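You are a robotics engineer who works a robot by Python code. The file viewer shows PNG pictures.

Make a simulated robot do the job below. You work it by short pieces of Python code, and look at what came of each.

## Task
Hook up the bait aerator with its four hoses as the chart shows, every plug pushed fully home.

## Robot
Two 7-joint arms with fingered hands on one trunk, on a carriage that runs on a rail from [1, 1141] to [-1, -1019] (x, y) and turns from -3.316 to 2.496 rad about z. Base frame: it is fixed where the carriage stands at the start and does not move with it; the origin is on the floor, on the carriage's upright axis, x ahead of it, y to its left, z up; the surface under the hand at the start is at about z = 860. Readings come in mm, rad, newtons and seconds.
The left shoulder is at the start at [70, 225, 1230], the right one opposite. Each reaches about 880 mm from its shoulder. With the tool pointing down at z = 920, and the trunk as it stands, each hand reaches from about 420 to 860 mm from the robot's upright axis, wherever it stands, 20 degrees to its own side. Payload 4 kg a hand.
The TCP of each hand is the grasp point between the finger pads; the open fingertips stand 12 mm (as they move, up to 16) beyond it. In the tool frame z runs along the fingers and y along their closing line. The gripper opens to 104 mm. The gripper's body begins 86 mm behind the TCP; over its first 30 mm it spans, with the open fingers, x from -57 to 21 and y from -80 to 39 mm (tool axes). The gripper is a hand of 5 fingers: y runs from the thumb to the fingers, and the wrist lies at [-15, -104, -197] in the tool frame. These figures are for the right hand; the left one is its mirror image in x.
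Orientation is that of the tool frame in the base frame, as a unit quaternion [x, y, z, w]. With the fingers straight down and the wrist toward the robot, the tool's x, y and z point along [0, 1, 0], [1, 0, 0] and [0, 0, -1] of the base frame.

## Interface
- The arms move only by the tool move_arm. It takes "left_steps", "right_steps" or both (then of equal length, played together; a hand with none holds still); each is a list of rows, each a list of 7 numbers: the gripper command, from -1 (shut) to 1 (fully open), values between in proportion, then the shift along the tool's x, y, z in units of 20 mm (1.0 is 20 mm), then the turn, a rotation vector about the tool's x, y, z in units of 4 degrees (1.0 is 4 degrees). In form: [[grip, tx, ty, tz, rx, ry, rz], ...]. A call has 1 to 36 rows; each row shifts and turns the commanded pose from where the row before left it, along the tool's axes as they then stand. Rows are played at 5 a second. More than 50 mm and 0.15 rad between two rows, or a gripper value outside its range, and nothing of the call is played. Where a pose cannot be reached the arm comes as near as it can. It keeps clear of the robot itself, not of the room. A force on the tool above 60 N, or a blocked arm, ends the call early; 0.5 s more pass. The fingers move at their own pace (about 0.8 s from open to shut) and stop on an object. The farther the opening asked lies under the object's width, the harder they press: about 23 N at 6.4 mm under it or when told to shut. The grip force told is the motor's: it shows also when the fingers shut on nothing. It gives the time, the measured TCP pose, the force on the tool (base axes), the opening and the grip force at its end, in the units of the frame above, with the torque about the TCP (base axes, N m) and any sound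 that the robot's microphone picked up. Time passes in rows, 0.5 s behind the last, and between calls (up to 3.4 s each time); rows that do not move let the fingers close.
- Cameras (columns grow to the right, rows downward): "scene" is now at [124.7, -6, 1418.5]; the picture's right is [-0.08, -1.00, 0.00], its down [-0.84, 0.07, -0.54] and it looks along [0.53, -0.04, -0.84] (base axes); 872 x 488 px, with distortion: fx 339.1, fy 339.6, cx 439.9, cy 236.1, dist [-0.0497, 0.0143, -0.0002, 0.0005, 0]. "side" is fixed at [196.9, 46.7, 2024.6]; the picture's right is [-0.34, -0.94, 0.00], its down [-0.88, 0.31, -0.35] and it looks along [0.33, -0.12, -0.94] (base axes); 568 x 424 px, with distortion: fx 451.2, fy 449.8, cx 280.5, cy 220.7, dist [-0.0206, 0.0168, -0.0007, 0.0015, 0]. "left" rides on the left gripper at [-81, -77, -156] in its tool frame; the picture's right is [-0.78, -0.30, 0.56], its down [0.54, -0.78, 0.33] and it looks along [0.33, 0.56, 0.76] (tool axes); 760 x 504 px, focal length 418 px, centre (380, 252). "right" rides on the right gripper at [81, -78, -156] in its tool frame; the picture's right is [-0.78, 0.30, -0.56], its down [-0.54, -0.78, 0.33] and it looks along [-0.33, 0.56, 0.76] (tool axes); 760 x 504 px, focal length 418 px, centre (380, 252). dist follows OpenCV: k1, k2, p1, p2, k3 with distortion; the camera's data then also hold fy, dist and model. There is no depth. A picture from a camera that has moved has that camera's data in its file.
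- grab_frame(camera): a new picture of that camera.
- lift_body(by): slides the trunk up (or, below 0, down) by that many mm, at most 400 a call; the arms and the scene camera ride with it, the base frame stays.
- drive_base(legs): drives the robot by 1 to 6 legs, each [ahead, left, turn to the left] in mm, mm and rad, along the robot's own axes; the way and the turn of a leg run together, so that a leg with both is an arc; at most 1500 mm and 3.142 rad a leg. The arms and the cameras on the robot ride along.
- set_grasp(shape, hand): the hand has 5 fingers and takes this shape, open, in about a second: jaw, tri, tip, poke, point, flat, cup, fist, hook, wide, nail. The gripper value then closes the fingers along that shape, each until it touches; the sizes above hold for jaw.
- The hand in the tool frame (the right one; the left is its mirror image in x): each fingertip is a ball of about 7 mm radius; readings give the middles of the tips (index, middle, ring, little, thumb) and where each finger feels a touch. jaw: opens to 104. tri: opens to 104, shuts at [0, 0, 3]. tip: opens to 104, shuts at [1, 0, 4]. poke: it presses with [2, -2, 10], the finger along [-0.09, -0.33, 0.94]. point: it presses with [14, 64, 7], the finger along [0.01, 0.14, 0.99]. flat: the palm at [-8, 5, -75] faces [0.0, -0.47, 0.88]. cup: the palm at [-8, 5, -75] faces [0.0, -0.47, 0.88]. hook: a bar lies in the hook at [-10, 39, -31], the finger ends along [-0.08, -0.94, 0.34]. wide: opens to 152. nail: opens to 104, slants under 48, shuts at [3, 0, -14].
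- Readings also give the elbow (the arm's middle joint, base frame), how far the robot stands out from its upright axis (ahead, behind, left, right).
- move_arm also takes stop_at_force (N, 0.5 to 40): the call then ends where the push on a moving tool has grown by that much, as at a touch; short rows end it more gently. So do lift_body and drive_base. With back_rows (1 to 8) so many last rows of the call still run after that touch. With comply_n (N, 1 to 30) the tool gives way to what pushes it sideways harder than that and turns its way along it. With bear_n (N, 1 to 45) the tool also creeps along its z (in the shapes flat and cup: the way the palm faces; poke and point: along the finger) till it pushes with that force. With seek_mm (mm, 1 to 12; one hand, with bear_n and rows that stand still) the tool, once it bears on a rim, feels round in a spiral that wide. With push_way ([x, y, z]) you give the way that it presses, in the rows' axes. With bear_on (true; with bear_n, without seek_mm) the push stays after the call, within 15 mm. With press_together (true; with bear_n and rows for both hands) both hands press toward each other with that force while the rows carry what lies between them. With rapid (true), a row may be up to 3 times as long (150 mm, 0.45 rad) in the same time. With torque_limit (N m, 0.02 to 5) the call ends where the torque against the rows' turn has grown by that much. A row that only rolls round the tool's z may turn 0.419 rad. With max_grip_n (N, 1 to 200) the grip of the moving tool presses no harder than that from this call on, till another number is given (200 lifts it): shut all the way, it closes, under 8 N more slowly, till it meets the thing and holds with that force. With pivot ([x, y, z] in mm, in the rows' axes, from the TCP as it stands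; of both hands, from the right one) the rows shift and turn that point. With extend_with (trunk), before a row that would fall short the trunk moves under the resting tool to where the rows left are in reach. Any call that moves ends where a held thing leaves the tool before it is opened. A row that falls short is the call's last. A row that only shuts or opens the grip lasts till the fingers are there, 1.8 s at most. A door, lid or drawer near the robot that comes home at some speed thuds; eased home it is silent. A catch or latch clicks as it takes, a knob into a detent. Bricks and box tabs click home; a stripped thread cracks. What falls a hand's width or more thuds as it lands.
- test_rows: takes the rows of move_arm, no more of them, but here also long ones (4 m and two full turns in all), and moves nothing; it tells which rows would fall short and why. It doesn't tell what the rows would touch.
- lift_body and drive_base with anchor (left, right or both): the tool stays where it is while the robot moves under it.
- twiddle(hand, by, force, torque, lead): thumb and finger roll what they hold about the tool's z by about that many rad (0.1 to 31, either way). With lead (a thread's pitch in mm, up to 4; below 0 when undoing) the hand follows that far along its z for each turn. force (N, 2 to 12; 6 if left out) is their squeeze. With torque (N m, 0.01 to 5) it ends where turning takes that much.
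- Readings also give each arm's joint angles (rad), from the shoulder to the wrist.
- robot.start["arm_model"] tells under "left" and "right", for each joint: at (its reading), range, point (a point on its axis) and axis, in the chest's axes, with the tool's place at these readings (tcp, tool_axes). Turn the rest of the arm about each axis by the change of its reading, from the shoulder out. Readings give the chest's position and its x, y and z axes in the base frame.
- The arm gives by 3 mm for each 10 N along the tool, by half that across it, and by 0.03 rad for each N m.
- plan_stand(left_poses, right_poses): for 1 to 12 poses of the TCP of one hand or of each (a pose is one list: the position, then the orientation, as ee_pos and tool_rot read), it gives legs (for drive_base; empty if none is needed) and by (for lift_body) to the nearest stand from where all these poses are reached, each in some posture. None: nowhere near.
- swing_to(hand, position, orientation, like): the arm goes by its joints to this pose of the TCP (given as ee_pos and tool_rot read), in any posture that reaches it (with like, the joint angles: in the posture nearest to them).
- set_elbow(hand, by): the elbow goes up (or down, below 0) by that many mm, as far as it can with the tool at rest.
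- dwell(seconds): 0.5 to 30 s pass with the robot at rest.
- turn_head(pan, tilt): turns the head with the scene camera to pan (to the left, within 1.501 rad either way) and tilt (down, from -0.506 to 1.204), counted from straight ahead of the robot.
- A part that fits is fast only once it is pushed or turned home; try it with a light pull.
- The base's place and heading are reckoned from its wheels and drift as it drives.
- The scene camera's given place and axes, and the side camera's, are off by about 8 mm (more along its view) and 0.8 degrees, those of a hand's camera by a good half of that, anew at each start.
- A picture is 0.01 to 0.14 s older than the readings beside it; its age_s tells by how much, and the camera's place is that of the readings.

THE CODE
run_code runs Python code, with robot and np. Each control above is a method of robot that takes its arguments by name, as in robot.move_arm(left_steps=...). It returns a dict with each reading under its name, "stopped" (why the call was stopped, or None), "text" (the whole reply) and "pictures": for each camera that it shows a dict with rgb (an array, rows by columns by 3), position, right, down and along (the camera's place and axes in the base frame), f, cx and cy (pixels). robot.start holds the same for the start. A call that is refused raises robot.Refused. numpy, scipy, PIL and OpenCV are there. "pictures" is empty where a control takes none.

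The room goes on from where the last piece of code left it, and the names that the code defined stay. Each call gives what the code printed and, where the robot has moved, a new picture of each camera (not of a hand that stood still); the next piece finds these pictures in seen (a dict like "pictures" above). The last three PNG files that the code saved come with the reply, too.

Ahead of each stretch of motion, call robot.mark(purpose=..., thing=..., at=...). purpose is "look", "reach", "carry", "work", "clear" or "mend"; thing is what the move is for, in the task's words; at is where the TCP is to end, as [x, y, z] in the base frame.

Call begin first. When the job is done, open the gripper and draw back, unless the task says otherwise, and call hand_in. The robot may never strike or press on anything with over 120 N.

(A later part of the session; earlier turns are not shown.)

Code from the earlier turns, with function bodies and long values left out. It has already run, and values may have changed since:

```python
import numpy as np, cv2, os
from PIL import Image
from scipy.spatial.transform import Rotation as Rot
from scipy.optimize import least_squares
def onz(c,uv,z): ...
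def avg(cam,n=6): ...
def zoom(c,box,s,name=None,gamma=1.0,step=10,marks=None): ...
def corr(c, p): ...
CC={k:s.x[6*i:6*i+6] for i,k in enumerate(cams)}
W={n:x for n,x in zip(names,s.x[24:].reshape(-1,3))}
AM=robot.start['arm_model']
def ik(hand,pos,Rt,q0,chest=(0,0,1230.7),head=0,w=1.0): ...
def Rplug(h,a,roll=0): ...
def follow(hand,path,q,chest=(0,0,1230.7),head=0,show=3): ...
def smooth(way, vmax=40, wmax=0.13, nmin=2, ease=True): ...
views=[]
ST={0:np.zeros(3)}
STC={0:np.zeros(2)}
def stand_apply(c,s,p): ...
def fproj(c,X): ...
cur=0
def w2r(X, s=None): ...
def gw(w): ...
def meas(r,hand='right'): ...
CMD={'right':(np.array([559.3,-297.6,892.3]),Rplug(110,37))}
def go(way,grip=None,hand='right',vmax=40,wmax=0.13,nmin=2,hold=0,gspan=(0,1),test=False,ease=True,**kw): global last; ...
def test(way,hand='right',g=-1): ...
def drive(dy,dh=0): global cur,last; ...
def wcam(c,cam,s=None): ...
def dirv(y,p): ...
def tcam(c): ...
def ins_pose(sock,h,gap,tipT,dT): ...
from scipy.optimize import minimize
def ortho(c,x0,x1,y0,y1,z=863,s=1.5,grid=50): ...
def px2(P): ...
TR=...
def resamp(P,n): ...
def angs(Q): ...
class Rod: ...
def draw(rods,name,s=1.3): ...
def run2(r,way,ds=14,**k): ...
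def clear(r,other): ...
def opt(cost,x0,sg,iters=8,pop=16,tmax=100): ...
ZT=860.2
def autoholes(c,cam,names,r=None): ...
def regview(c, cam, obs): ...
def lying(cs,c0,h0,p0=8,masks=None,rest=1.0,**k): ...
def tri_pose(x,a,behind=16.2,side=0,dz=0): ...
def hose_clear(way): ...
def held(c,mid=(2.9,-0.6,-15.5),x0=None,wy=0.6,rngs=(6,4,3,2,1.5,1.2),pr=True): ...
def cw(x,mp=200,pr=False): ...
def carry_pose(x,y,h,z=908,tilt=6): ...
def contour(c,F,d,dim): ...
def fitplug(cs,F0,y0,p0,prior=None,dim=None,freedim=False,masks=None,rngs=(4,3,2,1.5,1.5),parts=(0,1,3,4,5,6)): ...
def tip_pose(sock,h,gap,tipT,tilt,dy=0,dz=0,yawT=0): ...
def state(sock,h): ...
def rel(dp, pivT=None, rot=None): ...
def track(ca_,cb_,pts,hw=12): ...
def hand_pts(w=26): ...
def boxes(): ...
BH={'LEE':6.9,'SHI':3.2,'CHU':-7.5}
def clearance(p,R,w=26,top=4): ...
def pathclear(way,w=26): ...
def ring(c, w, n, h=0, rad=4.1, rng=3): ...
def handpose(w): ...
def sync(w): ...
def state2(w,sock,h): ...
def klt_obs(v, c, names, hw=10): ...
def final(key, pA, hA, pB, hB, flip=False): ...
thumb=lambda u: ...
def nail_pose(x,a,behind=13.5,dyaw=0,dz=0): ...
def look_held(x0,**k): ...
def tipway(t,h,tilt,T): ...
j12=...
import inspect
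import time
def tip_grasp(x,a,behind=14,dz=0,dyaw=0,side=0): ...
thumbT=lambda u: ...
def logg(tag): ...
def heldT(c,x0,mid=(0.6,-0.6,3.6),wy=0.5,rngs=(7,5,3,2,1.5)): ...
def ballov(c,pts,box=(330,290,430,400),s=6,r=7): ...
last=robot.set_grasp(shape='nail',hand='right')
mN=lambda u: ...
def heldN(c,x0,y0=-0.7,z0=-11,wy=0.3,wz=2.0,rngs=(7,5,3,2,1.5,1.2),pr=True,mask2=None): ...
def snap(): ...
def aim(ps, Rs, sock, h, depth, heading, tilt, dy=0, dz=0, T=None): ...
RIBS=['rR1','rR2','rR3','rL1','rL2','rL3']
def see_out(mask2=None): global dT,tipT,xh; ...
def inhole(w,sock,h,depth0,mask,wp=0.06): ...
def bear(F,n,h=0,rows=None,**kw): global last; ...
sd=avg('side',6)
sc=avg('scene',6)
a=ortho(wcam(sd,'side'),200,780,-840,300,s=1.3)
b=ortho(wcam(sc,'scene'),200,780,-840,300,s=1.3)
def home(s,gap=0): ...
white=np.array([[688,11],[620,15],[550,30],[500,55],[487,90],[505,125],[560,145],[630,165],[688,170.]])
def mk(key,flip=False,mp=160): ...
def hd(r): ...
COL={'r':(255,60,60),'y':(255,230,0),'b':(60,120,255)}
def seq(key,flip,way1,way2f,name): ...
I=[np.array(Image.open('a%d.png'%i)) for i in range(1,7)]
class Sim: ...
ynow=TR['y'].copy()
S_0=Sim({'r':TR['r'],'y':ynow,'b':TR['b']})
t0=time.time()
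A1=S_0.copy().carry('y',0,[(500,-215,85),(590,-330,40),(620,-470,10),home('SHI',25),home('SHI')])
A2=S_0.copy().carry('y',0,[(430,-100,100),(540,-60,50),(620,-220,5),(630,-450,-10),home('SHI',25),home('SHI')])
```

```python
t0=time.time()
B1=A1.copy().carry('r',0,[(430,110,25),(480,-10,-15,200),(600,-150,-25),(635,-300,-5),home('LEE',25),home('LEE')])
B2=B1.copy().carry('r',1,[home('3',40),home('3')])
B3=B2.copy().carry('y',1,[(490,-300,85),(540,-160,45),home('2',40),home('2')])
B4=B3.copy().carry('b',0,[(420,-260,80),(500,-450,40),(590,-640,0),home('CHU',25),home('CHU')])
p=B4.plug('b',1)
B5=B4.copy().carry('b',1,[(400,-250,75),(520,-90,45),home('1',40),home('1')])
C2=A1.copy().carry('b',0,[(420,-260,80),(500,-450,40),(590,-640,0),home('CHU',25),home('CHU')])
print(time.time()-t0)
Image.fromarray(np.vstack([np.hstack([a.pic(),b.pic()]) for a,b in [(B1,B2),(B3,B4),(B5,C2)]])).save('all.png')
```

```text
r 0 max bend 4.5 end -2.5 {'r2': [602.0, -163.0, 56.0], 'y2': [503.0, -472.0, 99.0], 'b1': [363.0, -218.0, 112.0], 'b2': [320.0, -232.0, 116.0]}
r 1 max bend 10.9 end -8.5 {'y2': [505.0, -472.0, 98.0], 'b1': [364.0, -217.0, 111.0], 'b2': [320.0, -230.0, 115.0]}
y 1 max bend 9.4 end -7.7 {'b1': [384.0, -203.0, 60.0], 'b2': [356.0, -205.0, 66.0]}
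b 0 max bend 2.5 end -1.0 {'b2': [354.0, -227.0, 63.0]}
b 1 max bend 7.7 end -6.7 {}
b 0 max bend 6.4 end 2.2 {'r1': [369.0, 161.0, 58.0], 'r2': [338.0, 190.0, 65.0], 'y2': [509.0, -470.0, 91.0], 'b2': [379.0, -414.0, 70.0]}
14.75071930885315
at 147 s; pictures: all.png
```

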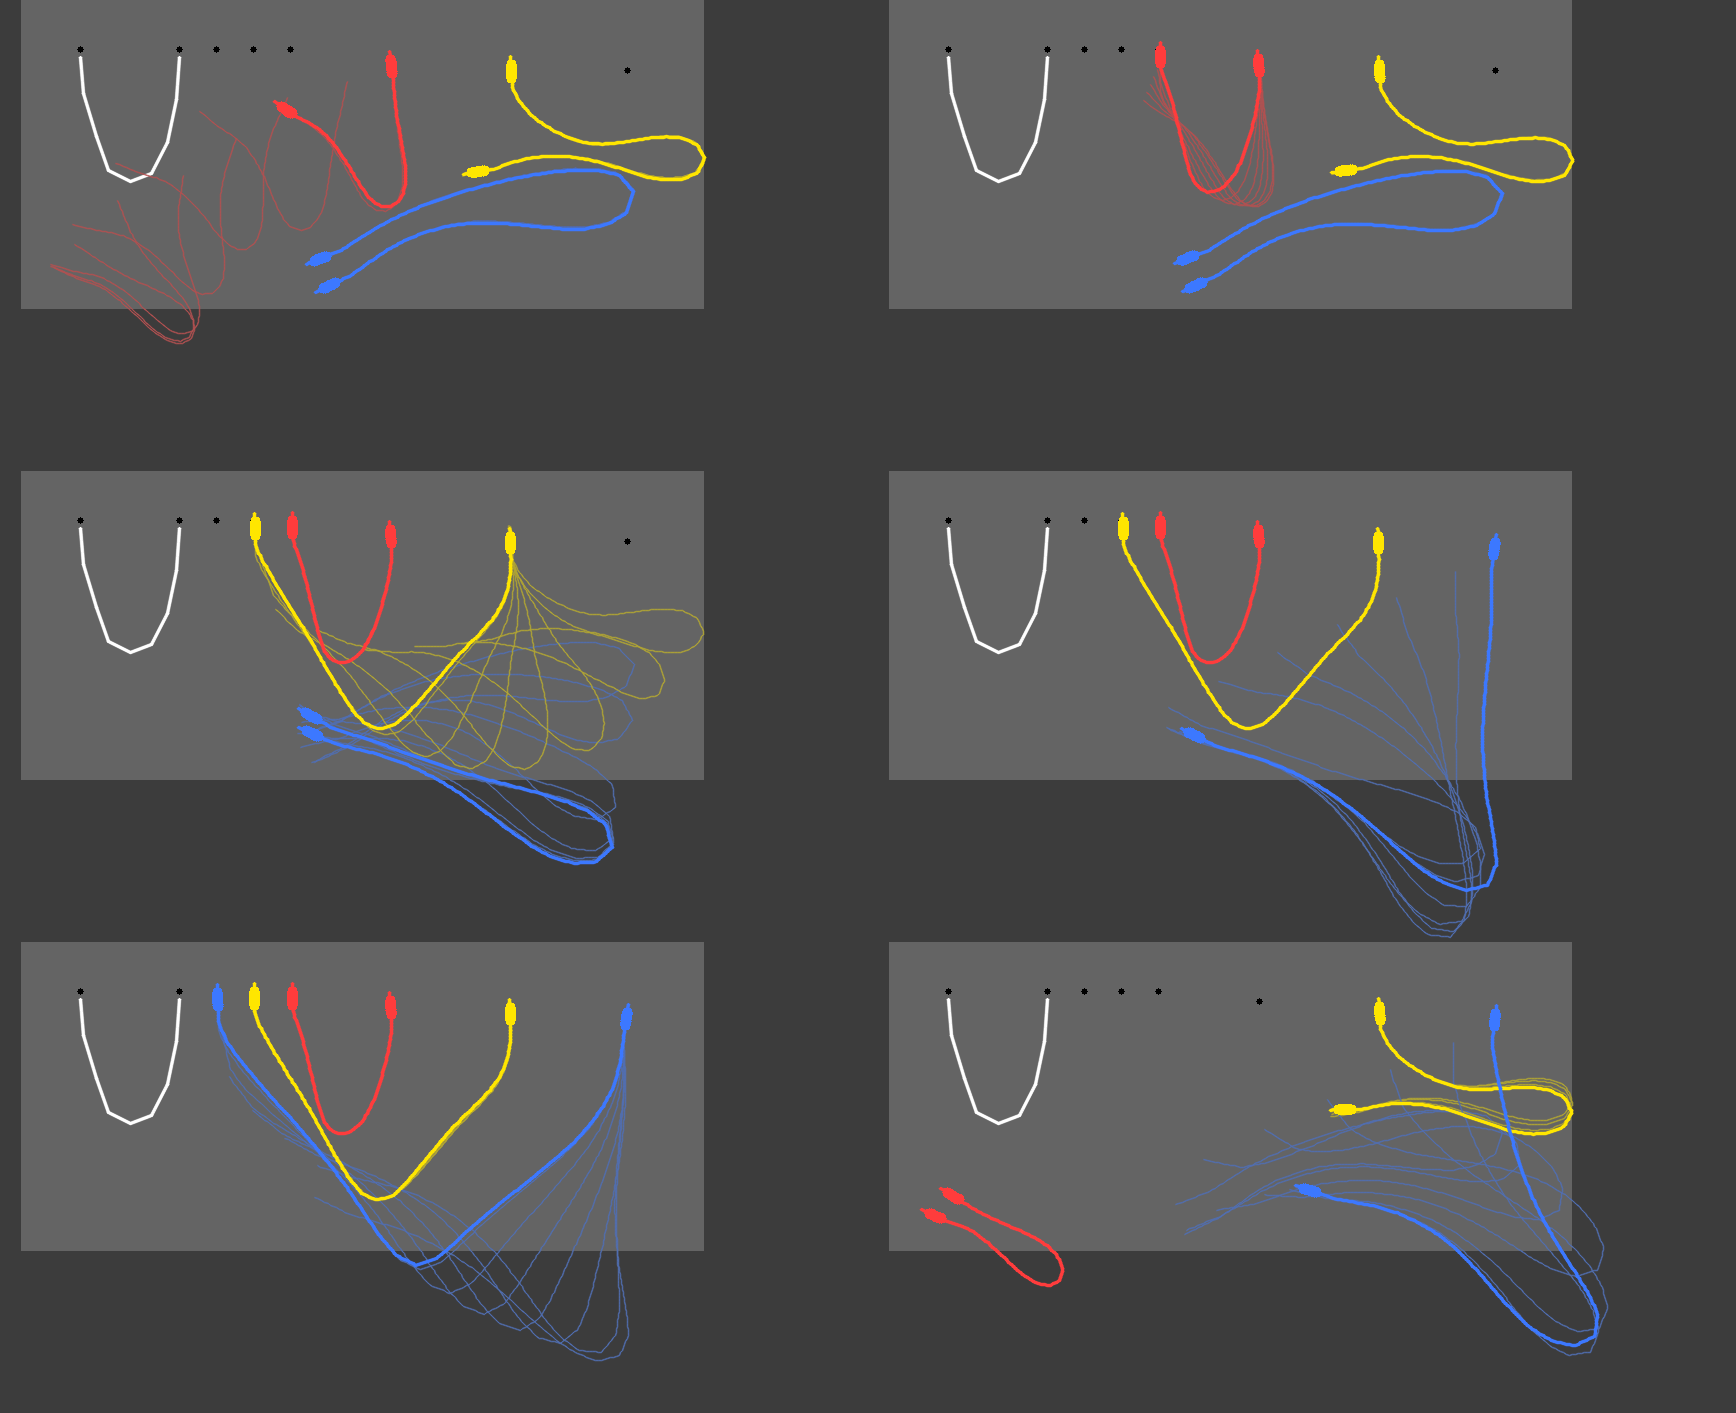

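```python
p,R=CMD['right']
robot.mark(purpose='work',thing='white hose plug',at=[667,169,898])
go([(p+[-3.5,-0.8,0.6],R)],vmax=1.5,nmin=3,hold=2); logg('w2 pull')
c36=snap(); w36=regview(c36,'right',klt_obs(views[j12],c36,RIBS))
x36,pic=inhole(w36,'OUT',0,13.5,lambda u:((u[:,0]-388)**2+(u[:,1]-360)**2>21**2)&((u[:,0]-395)**2+(u[:,1]-318)**2>18**2)&(u[:,0]>348)); Image.fromarray(pic).save('p.png')
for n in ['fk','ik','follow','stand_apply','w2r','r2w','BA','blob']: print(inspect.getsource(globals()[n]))
print(ST,STC,cur,len(views),[(v['cam'],v['stand'],list(v['obs'])) for v in views])
```

```text
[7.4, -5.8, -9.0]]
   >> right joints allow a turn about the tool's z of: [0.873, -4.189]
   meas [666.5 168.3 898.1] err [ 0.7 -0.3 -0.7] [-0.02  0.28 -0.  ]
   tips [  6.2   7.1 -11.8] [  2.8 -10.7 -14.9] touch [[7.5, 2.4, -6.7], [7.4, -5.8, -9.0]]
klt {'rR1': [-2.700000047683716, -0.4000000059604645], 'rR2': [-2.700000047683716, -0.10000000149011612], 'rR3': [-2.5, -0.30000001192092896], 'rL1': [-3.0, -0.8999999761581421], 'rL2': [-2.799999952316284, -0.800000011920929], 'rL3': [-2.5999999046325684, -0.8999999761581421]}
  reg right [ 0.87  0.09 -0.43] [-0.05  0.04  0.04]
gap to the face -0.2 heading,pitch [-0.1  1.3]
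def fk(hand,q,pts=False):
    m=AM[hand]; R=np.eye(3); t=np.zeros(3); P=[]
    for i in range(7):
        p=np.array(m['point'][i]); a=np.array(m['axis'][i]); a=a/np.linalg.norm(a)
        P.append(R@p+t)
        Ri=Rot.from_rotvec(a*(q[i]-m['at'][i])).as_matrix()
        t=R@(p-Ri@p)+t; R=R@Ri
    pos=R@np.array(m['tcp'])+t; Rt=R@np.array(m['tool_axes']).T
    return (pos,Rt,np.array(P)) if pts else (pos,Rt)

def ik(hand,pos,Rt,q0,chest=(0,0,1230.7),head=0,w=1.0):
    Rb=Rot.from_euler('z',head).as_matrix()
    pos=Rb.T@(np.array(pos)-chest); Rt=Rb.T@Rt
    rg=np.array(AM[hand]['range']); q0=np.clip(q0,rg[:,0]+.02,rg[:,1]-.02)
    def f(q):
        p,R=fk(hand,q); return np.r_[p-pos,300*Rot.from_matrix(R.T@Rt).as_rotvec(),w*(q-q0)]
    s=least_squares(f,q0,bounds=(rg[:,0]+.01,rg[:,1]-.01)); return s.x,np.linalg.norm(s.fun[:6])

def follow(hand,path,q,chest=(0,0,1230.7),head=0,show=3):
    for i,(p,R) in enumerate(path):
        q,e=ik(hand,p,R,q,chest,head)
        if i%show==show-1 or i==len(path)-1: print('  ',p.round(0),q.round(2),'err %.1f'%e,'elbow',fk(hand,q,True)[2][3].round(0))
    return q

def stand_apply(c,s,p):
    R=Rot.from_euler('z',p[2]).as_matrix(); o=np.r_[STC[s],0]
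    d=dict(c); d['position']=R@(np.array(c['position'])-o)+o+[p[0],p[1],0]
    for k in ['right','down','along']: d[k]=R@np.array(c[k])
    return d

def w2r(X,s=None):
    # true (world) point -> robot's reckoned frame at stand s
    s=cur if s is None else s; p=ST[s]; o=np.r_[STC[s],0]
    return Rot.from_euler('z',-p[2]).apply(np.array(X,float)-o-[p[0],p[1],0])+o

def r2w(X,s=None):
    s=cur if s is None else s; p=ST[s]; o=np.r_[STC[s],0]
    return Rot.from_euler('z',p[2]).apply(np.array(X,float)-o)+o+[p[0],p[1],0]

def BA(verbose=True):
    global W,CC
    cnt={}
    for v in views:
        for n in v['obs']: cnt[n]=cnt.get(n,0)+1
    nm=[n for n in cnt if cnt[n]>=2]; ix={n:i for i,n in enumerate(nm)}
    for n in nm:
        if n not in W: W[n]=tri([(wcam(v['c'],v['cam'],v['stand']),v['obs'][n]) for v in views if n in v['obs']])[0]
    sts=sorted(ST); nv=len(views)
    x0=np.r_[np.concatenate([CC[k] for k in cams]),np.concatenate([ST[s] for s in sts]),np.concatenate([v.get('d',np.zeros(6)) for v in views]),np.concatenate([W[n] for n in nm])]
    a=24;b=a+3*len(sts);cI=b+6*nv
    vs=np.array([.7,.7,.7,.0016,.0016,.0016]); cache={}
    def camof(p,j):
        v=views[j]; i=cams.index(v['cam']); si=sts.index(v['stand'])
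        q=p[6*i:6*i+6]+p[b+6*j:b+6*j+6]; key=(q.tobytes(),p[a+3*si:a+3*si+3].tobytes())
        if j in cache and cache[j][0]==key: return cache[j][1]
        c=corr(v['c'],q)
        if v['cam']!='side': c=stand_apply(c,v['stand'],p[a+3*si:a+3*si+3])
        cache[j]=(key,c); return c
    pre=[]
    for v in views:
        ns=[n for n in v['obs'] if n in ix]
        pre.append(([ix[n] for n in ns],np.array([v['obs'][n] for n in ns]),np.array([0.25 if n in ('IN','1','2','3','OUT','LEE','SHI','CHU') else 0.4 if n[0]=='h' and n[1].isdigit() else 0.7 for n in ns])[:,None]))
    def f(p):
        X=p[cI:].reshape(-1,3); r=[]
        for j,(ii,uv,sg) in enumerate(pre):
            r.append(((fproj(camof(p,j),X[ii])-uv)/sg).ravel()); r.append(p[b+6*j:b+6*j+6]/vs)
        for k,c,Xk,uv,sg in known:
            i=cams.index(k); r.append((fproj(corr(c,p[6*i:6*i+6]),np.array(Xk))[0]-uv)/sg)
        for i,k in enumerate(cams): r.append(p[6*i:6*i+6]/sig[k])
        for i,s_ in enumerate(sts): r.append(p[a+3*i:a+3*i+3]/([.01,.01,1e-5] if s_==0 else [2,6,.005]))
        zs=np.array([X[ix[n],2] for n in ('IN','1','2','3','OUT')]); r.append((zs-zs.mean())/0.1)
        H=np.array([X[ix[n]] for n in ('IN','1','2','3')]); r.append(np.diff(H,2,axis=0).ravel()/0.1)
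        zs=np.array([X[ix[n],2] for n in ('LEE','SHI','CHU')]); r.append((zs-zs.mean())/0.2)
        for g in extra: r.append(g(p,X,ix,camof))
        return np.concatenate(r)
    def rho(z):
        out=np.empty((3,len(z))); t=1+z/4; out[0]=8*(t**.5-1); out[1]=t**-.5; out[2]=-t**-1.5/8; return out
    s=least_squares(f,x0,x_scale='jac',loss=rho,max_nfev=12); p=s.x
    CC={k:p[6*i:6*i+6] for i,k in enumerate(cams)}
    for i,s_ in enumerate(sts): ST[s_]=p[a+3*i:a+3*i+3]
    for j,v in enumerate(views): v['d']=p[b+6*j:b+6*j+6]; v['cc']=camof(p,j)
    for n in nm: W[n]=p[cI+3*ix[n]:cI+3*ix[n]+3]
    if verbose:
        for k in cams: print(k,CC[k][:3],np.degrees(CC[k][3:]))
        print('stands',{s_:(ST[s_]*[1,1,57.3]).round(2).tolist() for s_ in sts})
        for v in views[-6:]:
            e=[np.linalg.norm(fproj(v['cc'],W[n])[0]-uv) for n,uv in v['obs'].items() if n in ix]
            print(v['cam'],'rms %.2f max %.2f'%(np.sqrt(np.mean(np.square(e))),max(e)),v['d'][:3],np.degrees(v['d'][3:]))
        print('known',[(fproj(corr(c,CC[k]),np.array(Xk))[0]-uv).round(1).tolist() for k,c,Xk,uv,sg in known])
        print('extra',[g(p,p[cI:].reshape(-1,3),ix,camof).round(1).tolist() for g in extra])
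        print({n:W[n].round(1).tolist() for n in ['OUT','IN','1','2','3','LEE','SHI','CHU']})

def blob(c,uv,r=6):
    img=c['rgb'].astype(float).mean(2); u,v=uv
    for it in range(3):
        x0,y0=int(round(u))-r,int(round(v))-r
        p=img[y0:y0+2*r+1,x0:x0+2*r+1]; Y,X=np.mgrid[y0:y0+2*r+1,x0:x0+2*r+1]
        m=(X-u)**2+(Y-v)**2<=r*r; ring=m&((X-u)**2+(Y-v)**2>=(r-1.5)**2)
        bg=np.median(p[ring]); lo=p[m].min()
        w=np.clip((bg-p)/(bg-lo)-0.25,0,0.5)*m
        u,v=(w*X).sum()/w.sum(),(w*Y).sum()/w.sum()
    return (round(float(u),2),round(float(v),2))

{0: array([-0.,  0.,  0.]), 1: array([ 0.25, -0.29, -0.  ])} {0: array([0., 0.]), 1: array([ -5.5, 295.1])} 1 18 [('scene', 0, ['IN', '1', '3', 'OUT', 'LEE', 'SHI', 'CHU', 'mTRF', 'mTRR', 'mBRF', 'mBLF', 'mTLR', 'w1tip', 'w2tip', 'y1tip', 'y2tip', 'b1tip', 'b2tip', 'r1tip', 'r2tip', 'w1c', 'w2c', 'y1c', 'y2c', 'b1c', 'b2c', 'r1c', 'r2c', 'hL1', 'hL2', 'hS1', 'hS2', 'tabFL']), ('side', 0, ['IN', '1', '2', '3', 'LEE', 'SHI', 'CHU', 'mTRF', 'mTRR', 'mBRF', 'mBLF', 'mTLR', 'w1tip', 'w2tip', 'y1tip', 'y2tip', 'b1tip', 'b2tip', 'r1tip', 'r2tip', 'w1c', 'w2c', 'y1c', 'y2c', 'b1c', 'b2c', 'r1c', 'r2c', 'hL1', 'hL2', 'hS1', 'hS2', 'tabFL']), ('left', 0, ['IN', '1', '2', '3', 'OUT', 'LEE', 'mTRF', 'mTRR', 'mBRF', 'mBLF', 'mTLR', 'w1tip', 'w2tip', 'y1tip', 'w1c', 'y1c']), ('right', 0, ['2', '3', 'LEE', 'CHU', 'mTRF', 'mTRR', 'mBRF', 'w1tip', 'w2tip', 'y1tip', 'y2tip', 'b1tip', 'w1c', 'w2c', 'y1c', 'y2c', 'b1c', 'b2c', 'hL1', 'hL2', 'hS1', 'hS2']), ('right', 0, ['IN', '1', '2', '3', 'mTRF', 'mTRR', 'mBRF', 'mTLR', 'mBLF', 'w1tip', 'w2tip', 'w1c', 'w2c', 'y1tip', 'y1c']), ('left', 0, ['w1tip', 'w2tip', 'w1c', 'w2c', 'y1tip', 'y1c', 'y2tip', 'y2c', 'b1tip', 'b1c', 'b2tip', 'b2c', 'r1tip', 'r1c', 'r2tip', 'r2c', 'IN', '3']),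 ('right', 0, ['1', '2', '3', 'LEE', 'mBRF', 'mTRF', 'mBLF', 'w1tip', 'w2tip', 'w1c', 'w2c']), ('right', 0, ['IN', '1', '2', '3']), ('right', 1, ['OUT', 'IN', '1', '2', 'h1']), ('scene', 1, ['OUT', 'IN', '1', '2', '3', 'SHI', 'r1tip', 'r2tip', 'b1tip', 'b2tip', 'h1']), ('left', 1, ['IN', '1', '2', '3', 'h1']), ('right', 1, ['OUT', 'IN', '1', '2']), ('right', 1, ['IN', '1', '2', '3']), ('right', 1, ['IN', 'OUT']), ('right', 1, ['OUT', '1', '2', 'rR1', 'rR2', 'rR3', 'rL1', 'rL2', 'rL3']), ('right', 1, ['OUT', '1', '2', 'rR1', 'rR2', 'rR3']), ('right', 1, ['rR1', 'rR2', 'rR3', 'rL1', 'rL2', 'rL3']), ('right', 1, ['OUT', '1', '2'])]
at 148 s; pictures: scene, right, side, p.png
```

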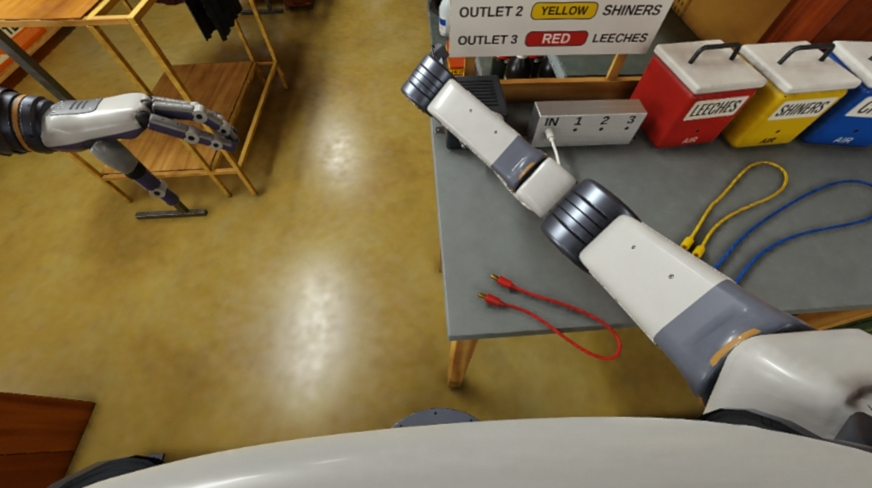

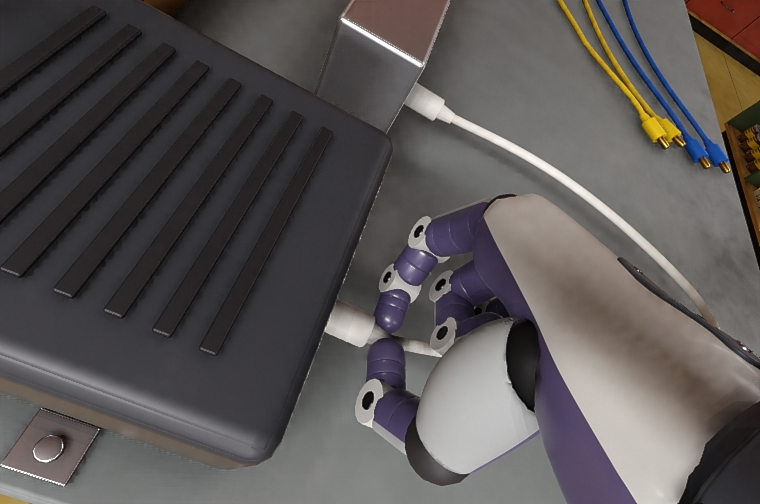

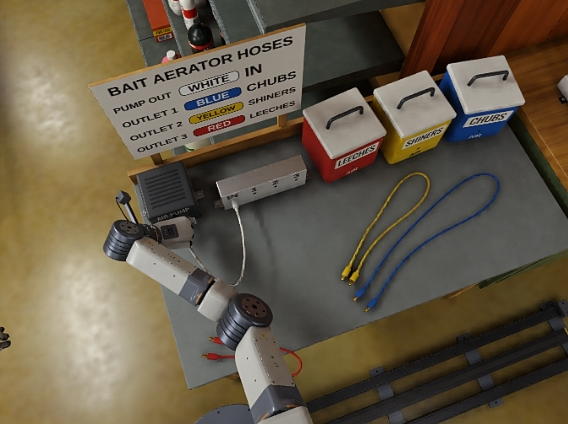

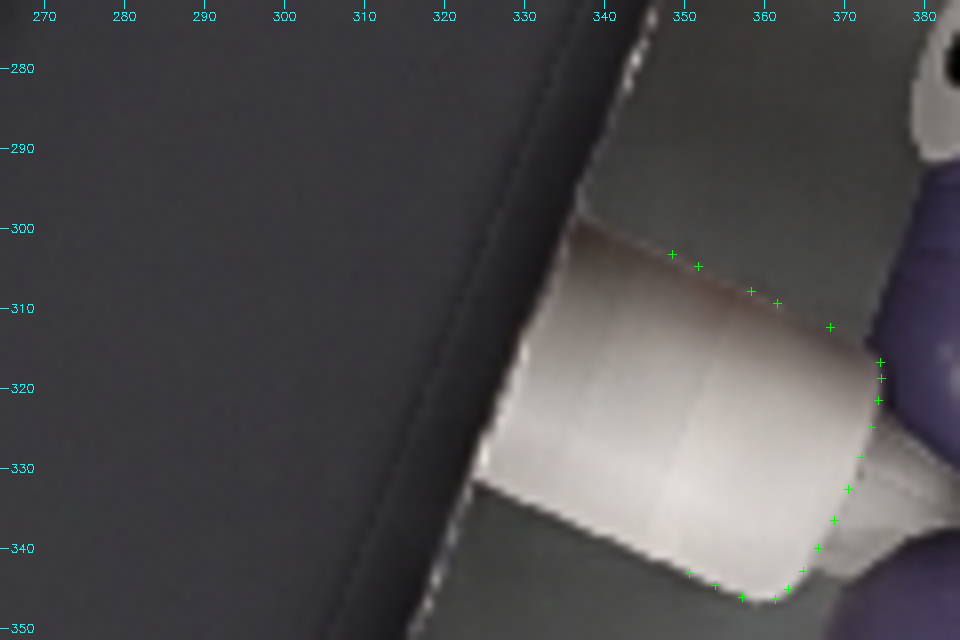

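```python
print(last['right_ft_force'],last.get('right_mean force'))
q=np.array(last['right_joint angles']); ch=(0,293,1230)
p,R=CMD['right']
yb=80; sh=np.array([0,293-yb,0])
hov=np.array([412,-182,915.]); Rh=Rplug(127,18)
way=[(p+[-2,0,18],R),((635,160,950),Rplug(10,16)),((520,110,960),Rplug(70,18)),(hov+sh+[0,0,10],Rh)]
print(test(way,g=gw(30)))
path=smooth([(p,R)]+[(np.array(a,float),b) for a,b in way],40,0.13); q1=follow('right',path,q,ch,show=3)
print('-- at stand 80')
ch=(0,yb,1230)
w2_=[((445,-190,857),Rplug(118,18)),((500,-215,890),Rplug(85,18)),((590,-330,895),Rplug(40,18)),((620,-470,897),Rplug(10,18)),((660,-525,897),Rplug(3,13))]
path=smooth([(hov,Rh)]+[(np.array(a,float),b) for a,b in w2_],40,0.13); q2=follow('right',path,q1,ch,show=3)
print(AM['right']['range'])
```

```text
[1.9, -0.6, 0.1] [1.37, -0.7, 0.81]
every row is in reach
   [633. 159. 950.] [ 1.15  0.32 -1.24  1.47  0.49 -2.    2.34] err 0.0 elbow [ 373. -313. -129.]
   [592. 141. 954.] [ 1.11  0.56 -1.27  1.83  0.51 -1.83  2.15] err 0.0 elbow [ 340. -390. -126.]
   [551. 124. 957.] [ 1.08  0.81 -1.28  2.08  0.55 -1.57  1.91] err 0.0 elbow [ 292. -458. -111.]
   [510. 103. 957.] [ 1.05  1.07 -1.29  2.21  0.65 -1.2   1.59] err 0.0 elbow [ 230. -514.  -85.]
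   [470.  73. 944.] [ 1.04  1.29 -1.34  2.21  0.91 -0.8   1.1 ] err 0.0 elbow [ 169. -547.  -53.]
   [430.  44. 931.] [ 1.03  1.42 -1.38  2.14  1.46 -0.62  0.27] err 0.0 elbow [ 131. -559.  -33.]
   [412.  31. 925.] [ 1.01  1.45 -1.38  2.1   1.72 -0.65 -0.1 ] err 0.0 elbow [ 122. -560.  -29.]
-- at stand 80
   [ 452. -193.  861.] [ 0.92  1.35 -1.44  1.96  1.42 -0.47  0.22] err 0.0 elbow [ 147. -552.  -55.]
   [ 487. -209.  882.] [ 0.87  1.35 -1.33  2.02  0.9  -0.59  0.99] err 0.0 elbow [ 146. -552.  -57.]
   [ 528. -251.  892.] [ 0.85  1.31 -1.25  1.98  0.68 -0.79  1.43] err 0.0 elbow [ 155. -548.  -66.]
   [ 571. -305.  894.] [ 0.87  1.22 -1.2   1.85  0.6  -1.    1.69] err 0.0 elbow [ 177. -539.  -80.]
   [ 602. -385.  896.] [ 0.91  1.16 -1.16  1.64  0.6  -1.16  1.86] err 0.0 elbow [ 196. -529.  -88.]
   [ 631. -485.  897.] [ 0.99  1.04 -1.13  1.27  0.62 -1.25  1.88] err 0.0 elbow [ 232. -509.  -96.]
   [ 660. -525.  897.] [ 1.1   0.88 -1.13  0.9   0.63 -1.24  1.73] err 0.0 elbow [ 280. -475.  -97.]
[[-1.15192, 2.96706], [-0.40143, 2.56563], [-2.56563, 2.56563], [0.03491, 2.51327], [-2.86234, 2.86234], [-2.00713, 2.00713], [-3.00197, 3.00197]]
at 148 s; pictures: scene, side
```

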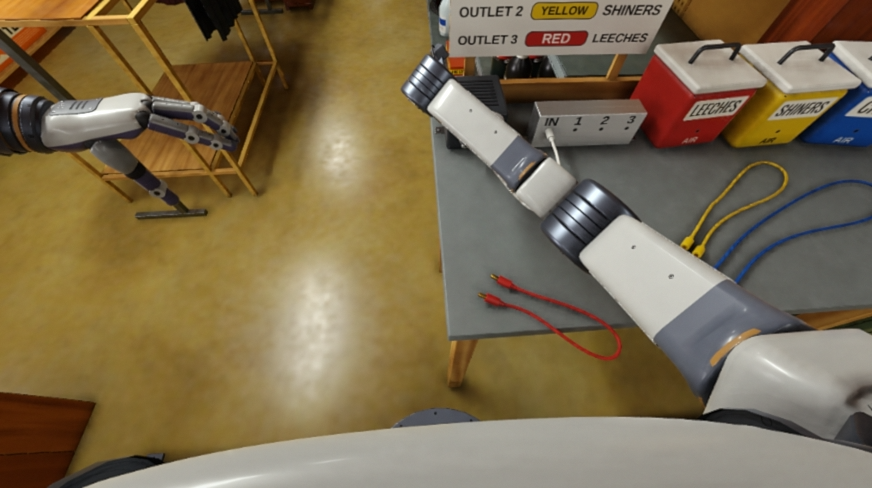

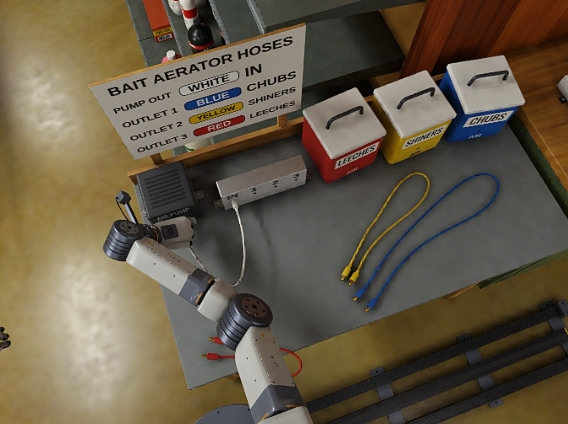

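```python
yb=45; sh=np.array([0,295-yb,0])
qq,e=ik('right',np.array([368,160,857.]),Rplug(60,18),np.array([1.05,0.8,-1.28,2.1,0.55,-1.4,1.7]),(0,yb,1230)); print(qq,e)
p,R=CMD['right']
robot.mark(purpose='clear',thing='white hose plug',at=[635,160,950])
go([(p+[1,0,0],R)],grip=gw(22),nmin=2,gspan=(0,0.5),max_grip_n=10)
hov=np.array([418,-188,925.]); Rh=Rplug(127,18)
robot.mark(purpose='reach',thing='yellow hose plug',at=hov.tolist())
way=[(p+[-3,0,20],R),((635,163,948),Rplug(8,16)),((520,120,958),Rplug(70,18)),(hov+sh,Rh)]
go(way,grip=gw(54),gspan=(0.4,0.9),vmax=32,wmax=0.14)
drive(yb-295)
```

```text
[ 0.77  0.01 -1.6   1.91  0.07 -1.99  2.22] 0.006879452245791956
t 149.7 stopped None | pos [668.1 167.7 897.4] | F [0.5, -0.6, -0.8] T [0.02, -0.02, 0.02] | w 21.7 gf 0.2 | q [0.976, 0.007, -0.841, 1.007, 0.014, -1.967, 2.173] elb [359.1, 81.4, 1049.4] base [-5.5, 295.1, 0.001] chest [0.6, 294.2, 1229.4]
   >> right joints allow a turn about the tool's z of: [0.873, -4.189]
   meas [668.3 168.6 897.4] err [ 1.6 -0.  -1.3] [-0.06  0.16  0.01]
t 154.2 stopped None | pos [419.2  61.7 924.7] | F [0.0, 0.3, -0.5] T [-0.01, 0.01, -0.03] | w 54.0 gf 0.1 | q [0.998, 1.377, -1.353, 2.117, 1.581, -0.668, 0.059] elb [143.5, -261.9, 1186.8] base [-5.5, 295.1, 0.001] chest [0.5, 294.2, 1229.8]
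   >> right joints allow a turn about the tool's z of: [2.618, -3.142]
   meas [420.   61.9 924.3] err [ 2.  -0.1 -0.7] [-0.15  0.13  0.  ]
t 155.9 stopped None | pos [ 418.1 -196.2  924. ] | F [0.6, 0.4, -0.9] T [0.05, -0.01, 0.0] | w 54.0 gf 0.1 | q [0.997, 1.375, -1.353, 2.115, 1.581, -0.668, 0.059] elb [142.3, -511.3, 1188.4] base [0.3, 38.1, -0.007] chest [0.2, 35.6, 1231.6]
cmd [ 417.7 -196.6  925. ] meas [ 418.78 -196.26  923.43]
at 156 s; pictures: scene, right, left, side
```

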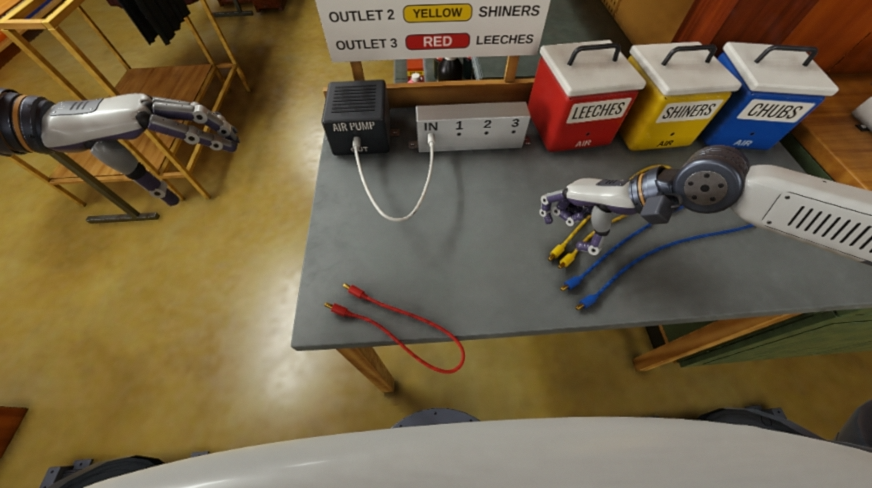

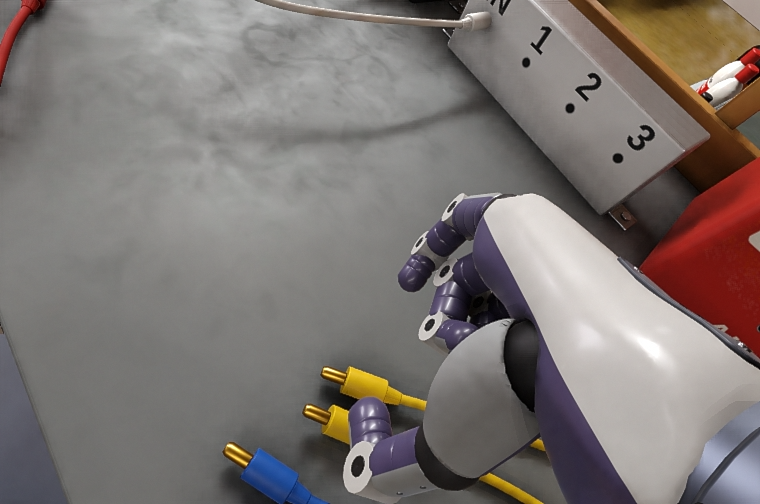

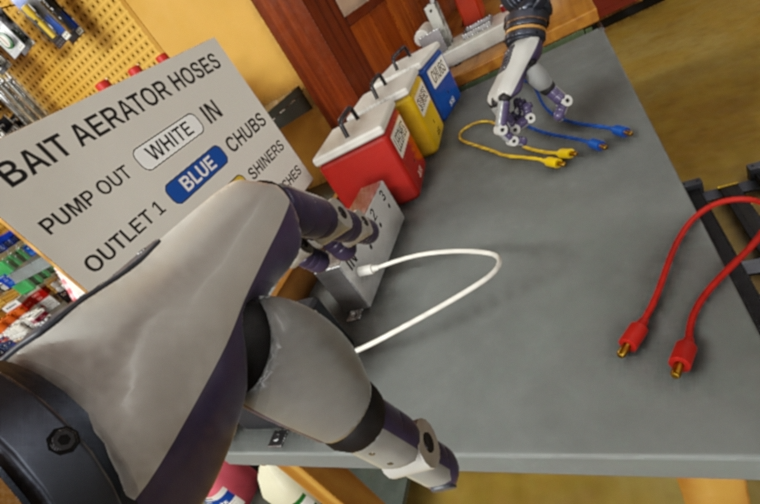

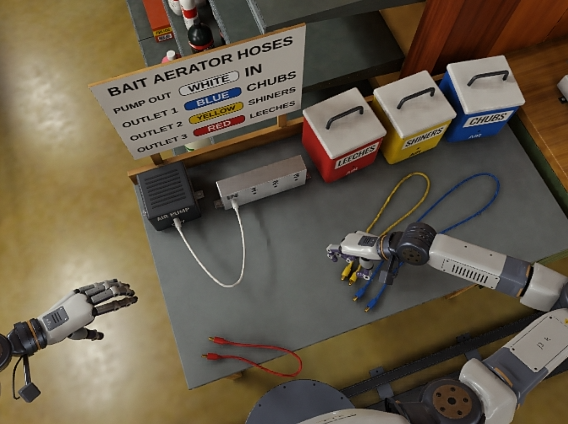

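```python
print(last['right_fingertips'])
pm,Rm=meas(last); p,R=CMD['right']; R=Rot.from_euler('z',-0.008).as_matrix()@R; print(np.degrees(Rot.from_matrix(Rm@R.T).as_rotvec())); CMD['right']=(p,R)
c40=avg('right',4); s40=avg('scene',6); l40=avg('left',3)
def fitstand(vs):
    def f(p):
        r=[p[:3]/[3,6,.005]]
        for j,(c,cam,ob) in enumerate(vs):
            d=p[3+6*j:9+6*j]; w=stand_apply(corr(c,CC[cam]+d),cur,p[:3])
            r+=[((fproj(w,np.array([W[n] for n in ob]))-np.array(list(ob.values())))/0.3).ravel(),d/[.7,.7,.7,.0016,.0016,.0016]]
        return np.concatenate(r)
    s=least_squares(f,np.r_[ST[cur],np.zeros(6*len(vs))],x_scale='jac',loss='soft_l1'); ST[cur]=s.x[:3]; print('stand',s.x[:3]*[1,1,57.3],'res',np.abs(s.fun).max().round(1))
o1=autoholes(c40,'right',['1','2','3'],9); o2=autoholes(s40,'scene',['1','2','3','LEE','SHI','CHU'],4)
fitstand([(c40,'right',o1),(s40,'scene',o2)])
o1=autoholes(c40,'right',['1','2','3'],9); o2=autoholes(s40,'scene',['1','2','3','LEE','SHI','CHU'],4)
w40=regview(c40,'right',o1)
th=lambda u:((u[:,0]-370)**2+(u[:,1]-416)**2>24**2)&((u[:,0]-360)**2+(u[:,1]-465)**2>26**2)
xy1,p1=lying([w40],onz(w40,(366,383),869),128,8,masks=[th])
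xy2,p2=lying([w40],onz(w40,(350,425),869),128,8,masks=[lambda u:th(u)&(u[:,0]<348)])
xb1,p3=lying([w40],onz(w40,(270,476),869),117,8,masks=[lambda u:u[:,1]<500])
Image.fromarray(np.vstack([p1,p2,p3])).save('p.png')
```

```text
[[-0.2, 34.3, -9.5], [-8.9, -3.7, -47.7], [-24.9, -6.7, -55.9], [-35.5, -8.4, -61.7], [-0.2, -34.6, -10.5]]
[0.08 0.12 0.38]
right {'1': [-0.2, 0.8], '2': [-0.2, 0.8], '3': [-0.2, 0.8]}
scene {'1': [-0.1, -0.0], '2': [-0.1, -0.1], '3': [-0.1, -0.1], 'LEE': [0.1, 0.0], 'SHI': [-0.3, 0.0], 'CHU': [-0.1, 0.1]}
stand [ 0.42 -0.07  0.  ] res 0.6
right {'1': [-0.3, 0.6], '2': [-0.3, 0.5], '3': [-0.3, 0.5]}
scene {'1': [-0.2, -0.1], '2': [-0.2, -0.1], '3': [-0.2, -0.2], 'LEE': [-0.1, -0.0], 'SHI': [-0.5, -0.0], 'CHU': [-0.3, -0.0]}
  reg right [ 0.11 -0.23 -0.1 ] [0.03 0.01 0.01]
lying: face [ 414.47 -197.64  867.67] heading,pitch [126.93  -5.61]
lying: face [ 394.46 -210.48  872.08] heading,pitch [127.82  11.  ]
lying: face [ 352.5  -206.54  867.9 ] heading,pitch [116.    -1.78]
at 156 s; pictures: p.png
```

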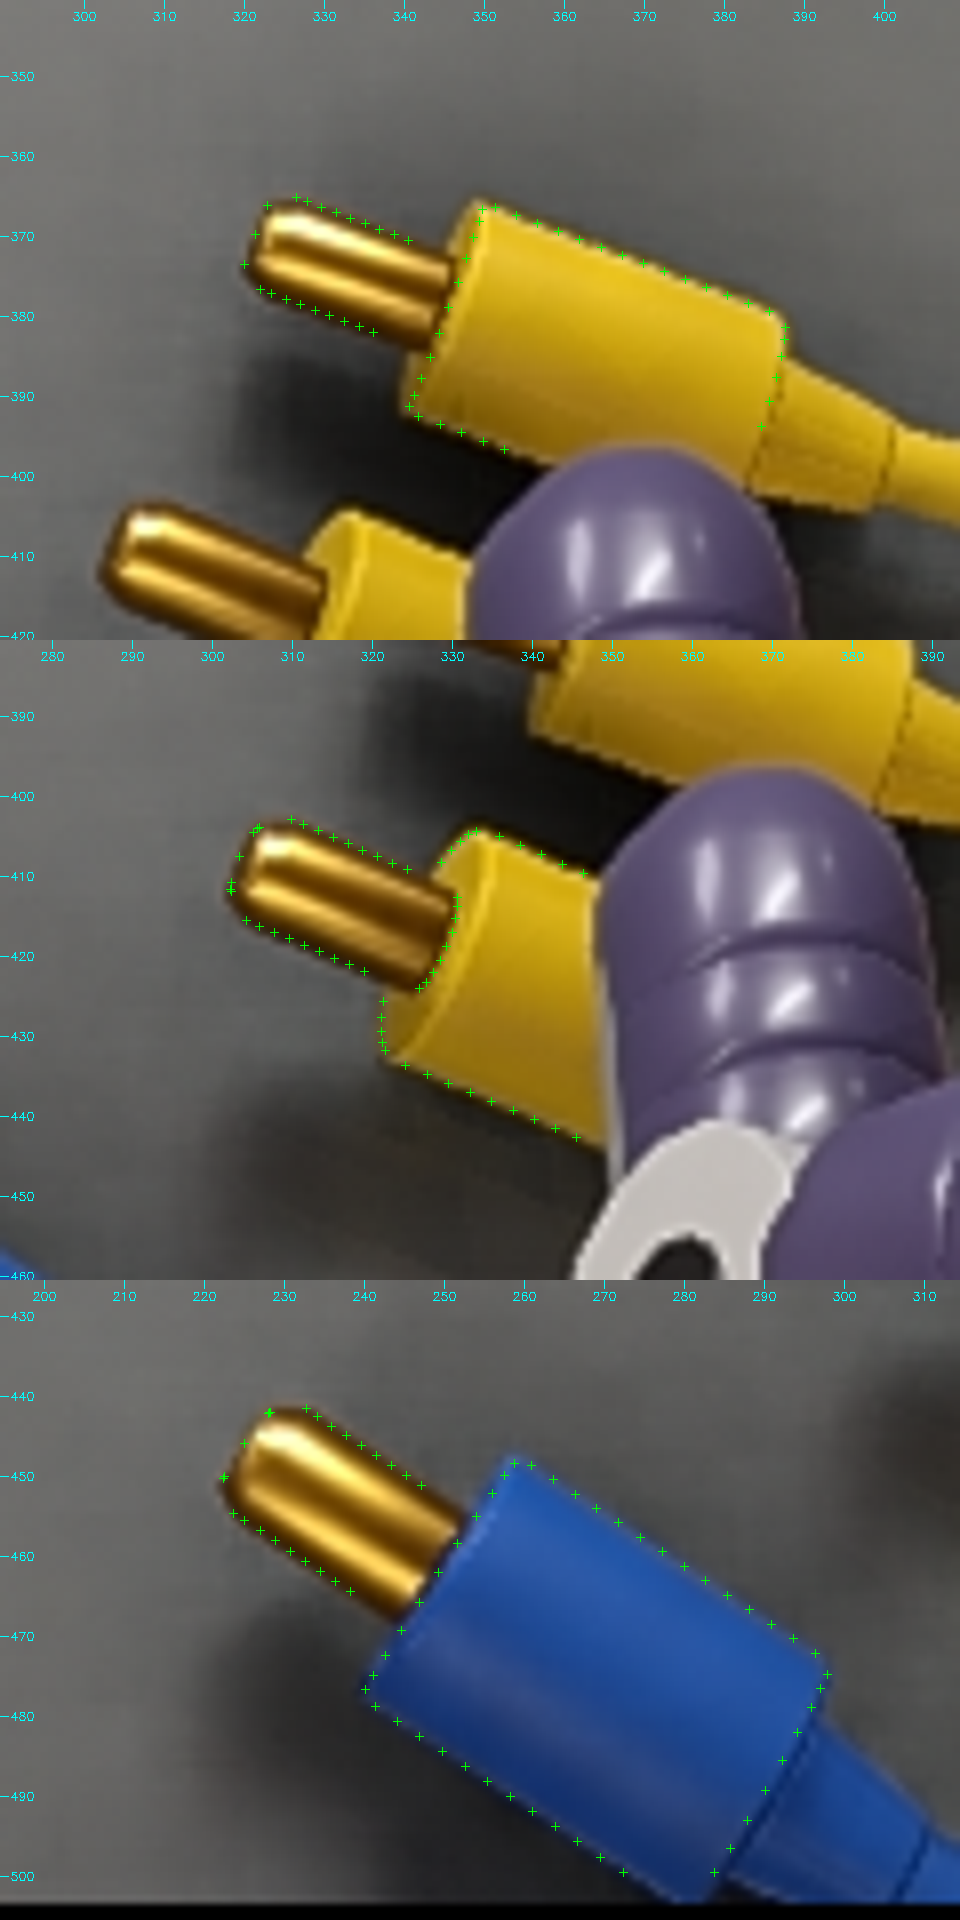

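```python
d0=dirv(np.radians(127),0)
xy1,p1=lying([w40],xy1[:3]-11*d0,127,5,masks=[th],rngs=(2,1.5,1.2,1.2),parts=(0,1,3,4,6)); Image.fromarray(p1).save('p.png')
def frame(x):
    d=dirv(x[3],0); return d,np.cross([0,0,1],d)
d,l=frame(xy1); print('y2 rel',(xy2[:3]-xy1[:3])@d,(xy2[:3]-xy1[:3])@l)
TH99=np.array([-0.4,-55.9,3.6])
def thumb_pose(pt,h,tilt=10,roll=-4):
    R=Rplug(h-np.degrees(ST[cur][2]),tilt,roll); return w2r(pt)-R@TH99,R
t0_=xy1[:3]+10.5*d+9.6*l; t0_[2]=ZT+12.5
a=thumb_pose(t0_+[0,0,17],np.degrees(xy1[3])); print(a[0],'index tip',a[0]+a[1]@[1.4,57,3.2])
```

```text
lying: face [ 413.71 -197.93  870.38] heading,pitch [130.62   6.61]
y2 rel 3.0049922153561295 22.77994642040779
[ 441.45 -160.19  897.21] index tip [ 483.51 -121.57  898.28]
at 156 s; pictures: p.png
```

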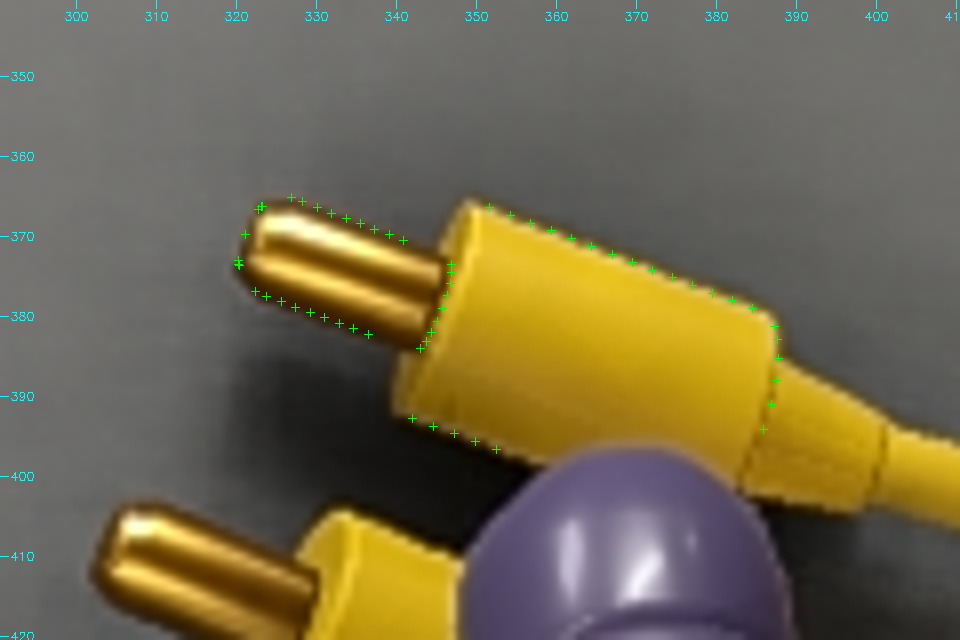

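```python
H=np.degrees(xy1[3])
def pt(al,lat,z): q=xy1[:3]+al*d+lat*l; q[2]=z; return q
a=thumb_pose(pt(11.5,10.5,891),H-2)
robot.mark(purpose='reach',thing='yellow hose plug',at=a[0].round(0).tolist())
go([a],grip=gw(99),gspan=(0,0.7),vmax=14,nmin=5); print(last['right_fingertips'])
c41=avg('right',3); o1=autoholes(c41,'right',['1','2','3'],9); w41=regview(c41,'right',o1); ps,Rs=handpose(w41)
tp=ps+Rs@np.array(last['right_fingertips'][4]); print('thumb along,left,z',(tp-xy1[:3])@d,(tp-xy1[:3])@l,tp[2])
zoom(c41,(260,384,420,504),7,'r.png',marks=fproj(w41,np.array([xy1[:3]+13.7*dirv(*xy1[3:5]),xy2[:3]+13.7*dirv(*xy2[3:5])])))
```

```text
t 157.6 stopped None | pos [ 443.5 -157.3  899.8] | F [0.2, 0.1, -0.5] T [0.0, 0.02, 0.01] | w 96.5 gf 0.1 | q [0.956, 1.244, -1.37, 2.129, 1.171, -0.621, 0.297] elb [177.1, -500.4, 1161.2] base [0.3, 38.3, -0.007] chest [-0.2, 38.5, 1231.6]
   >> right joints allow a turn about the tool's z of: [2.443, -3.316]
   meas [ 443.6 -156.6  898.8] err [2.3 4.9 0.3] [-0.23 -0.1   0.26]
[[0.1, 56.3, 3.7], [-8.9, -3.7, -47.7], [-24.9, -6.7, -55.9], [-35.5, -8.4, -61.7], [0.1, -57.2, 1.4]]
right {'1': [-1.5, -0.0], '2': [-1.7, -0.1], '3': [-1.9, -0.1]}
  reg right [ 0.76  0.1  -0.37] [-0.01  0.06 -0.  ]
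thumb along,left,z 13.270529264924035 6.714914442190604 893.0889160159184
at 158 s; pictures: scene, right, left, side, r.png
```

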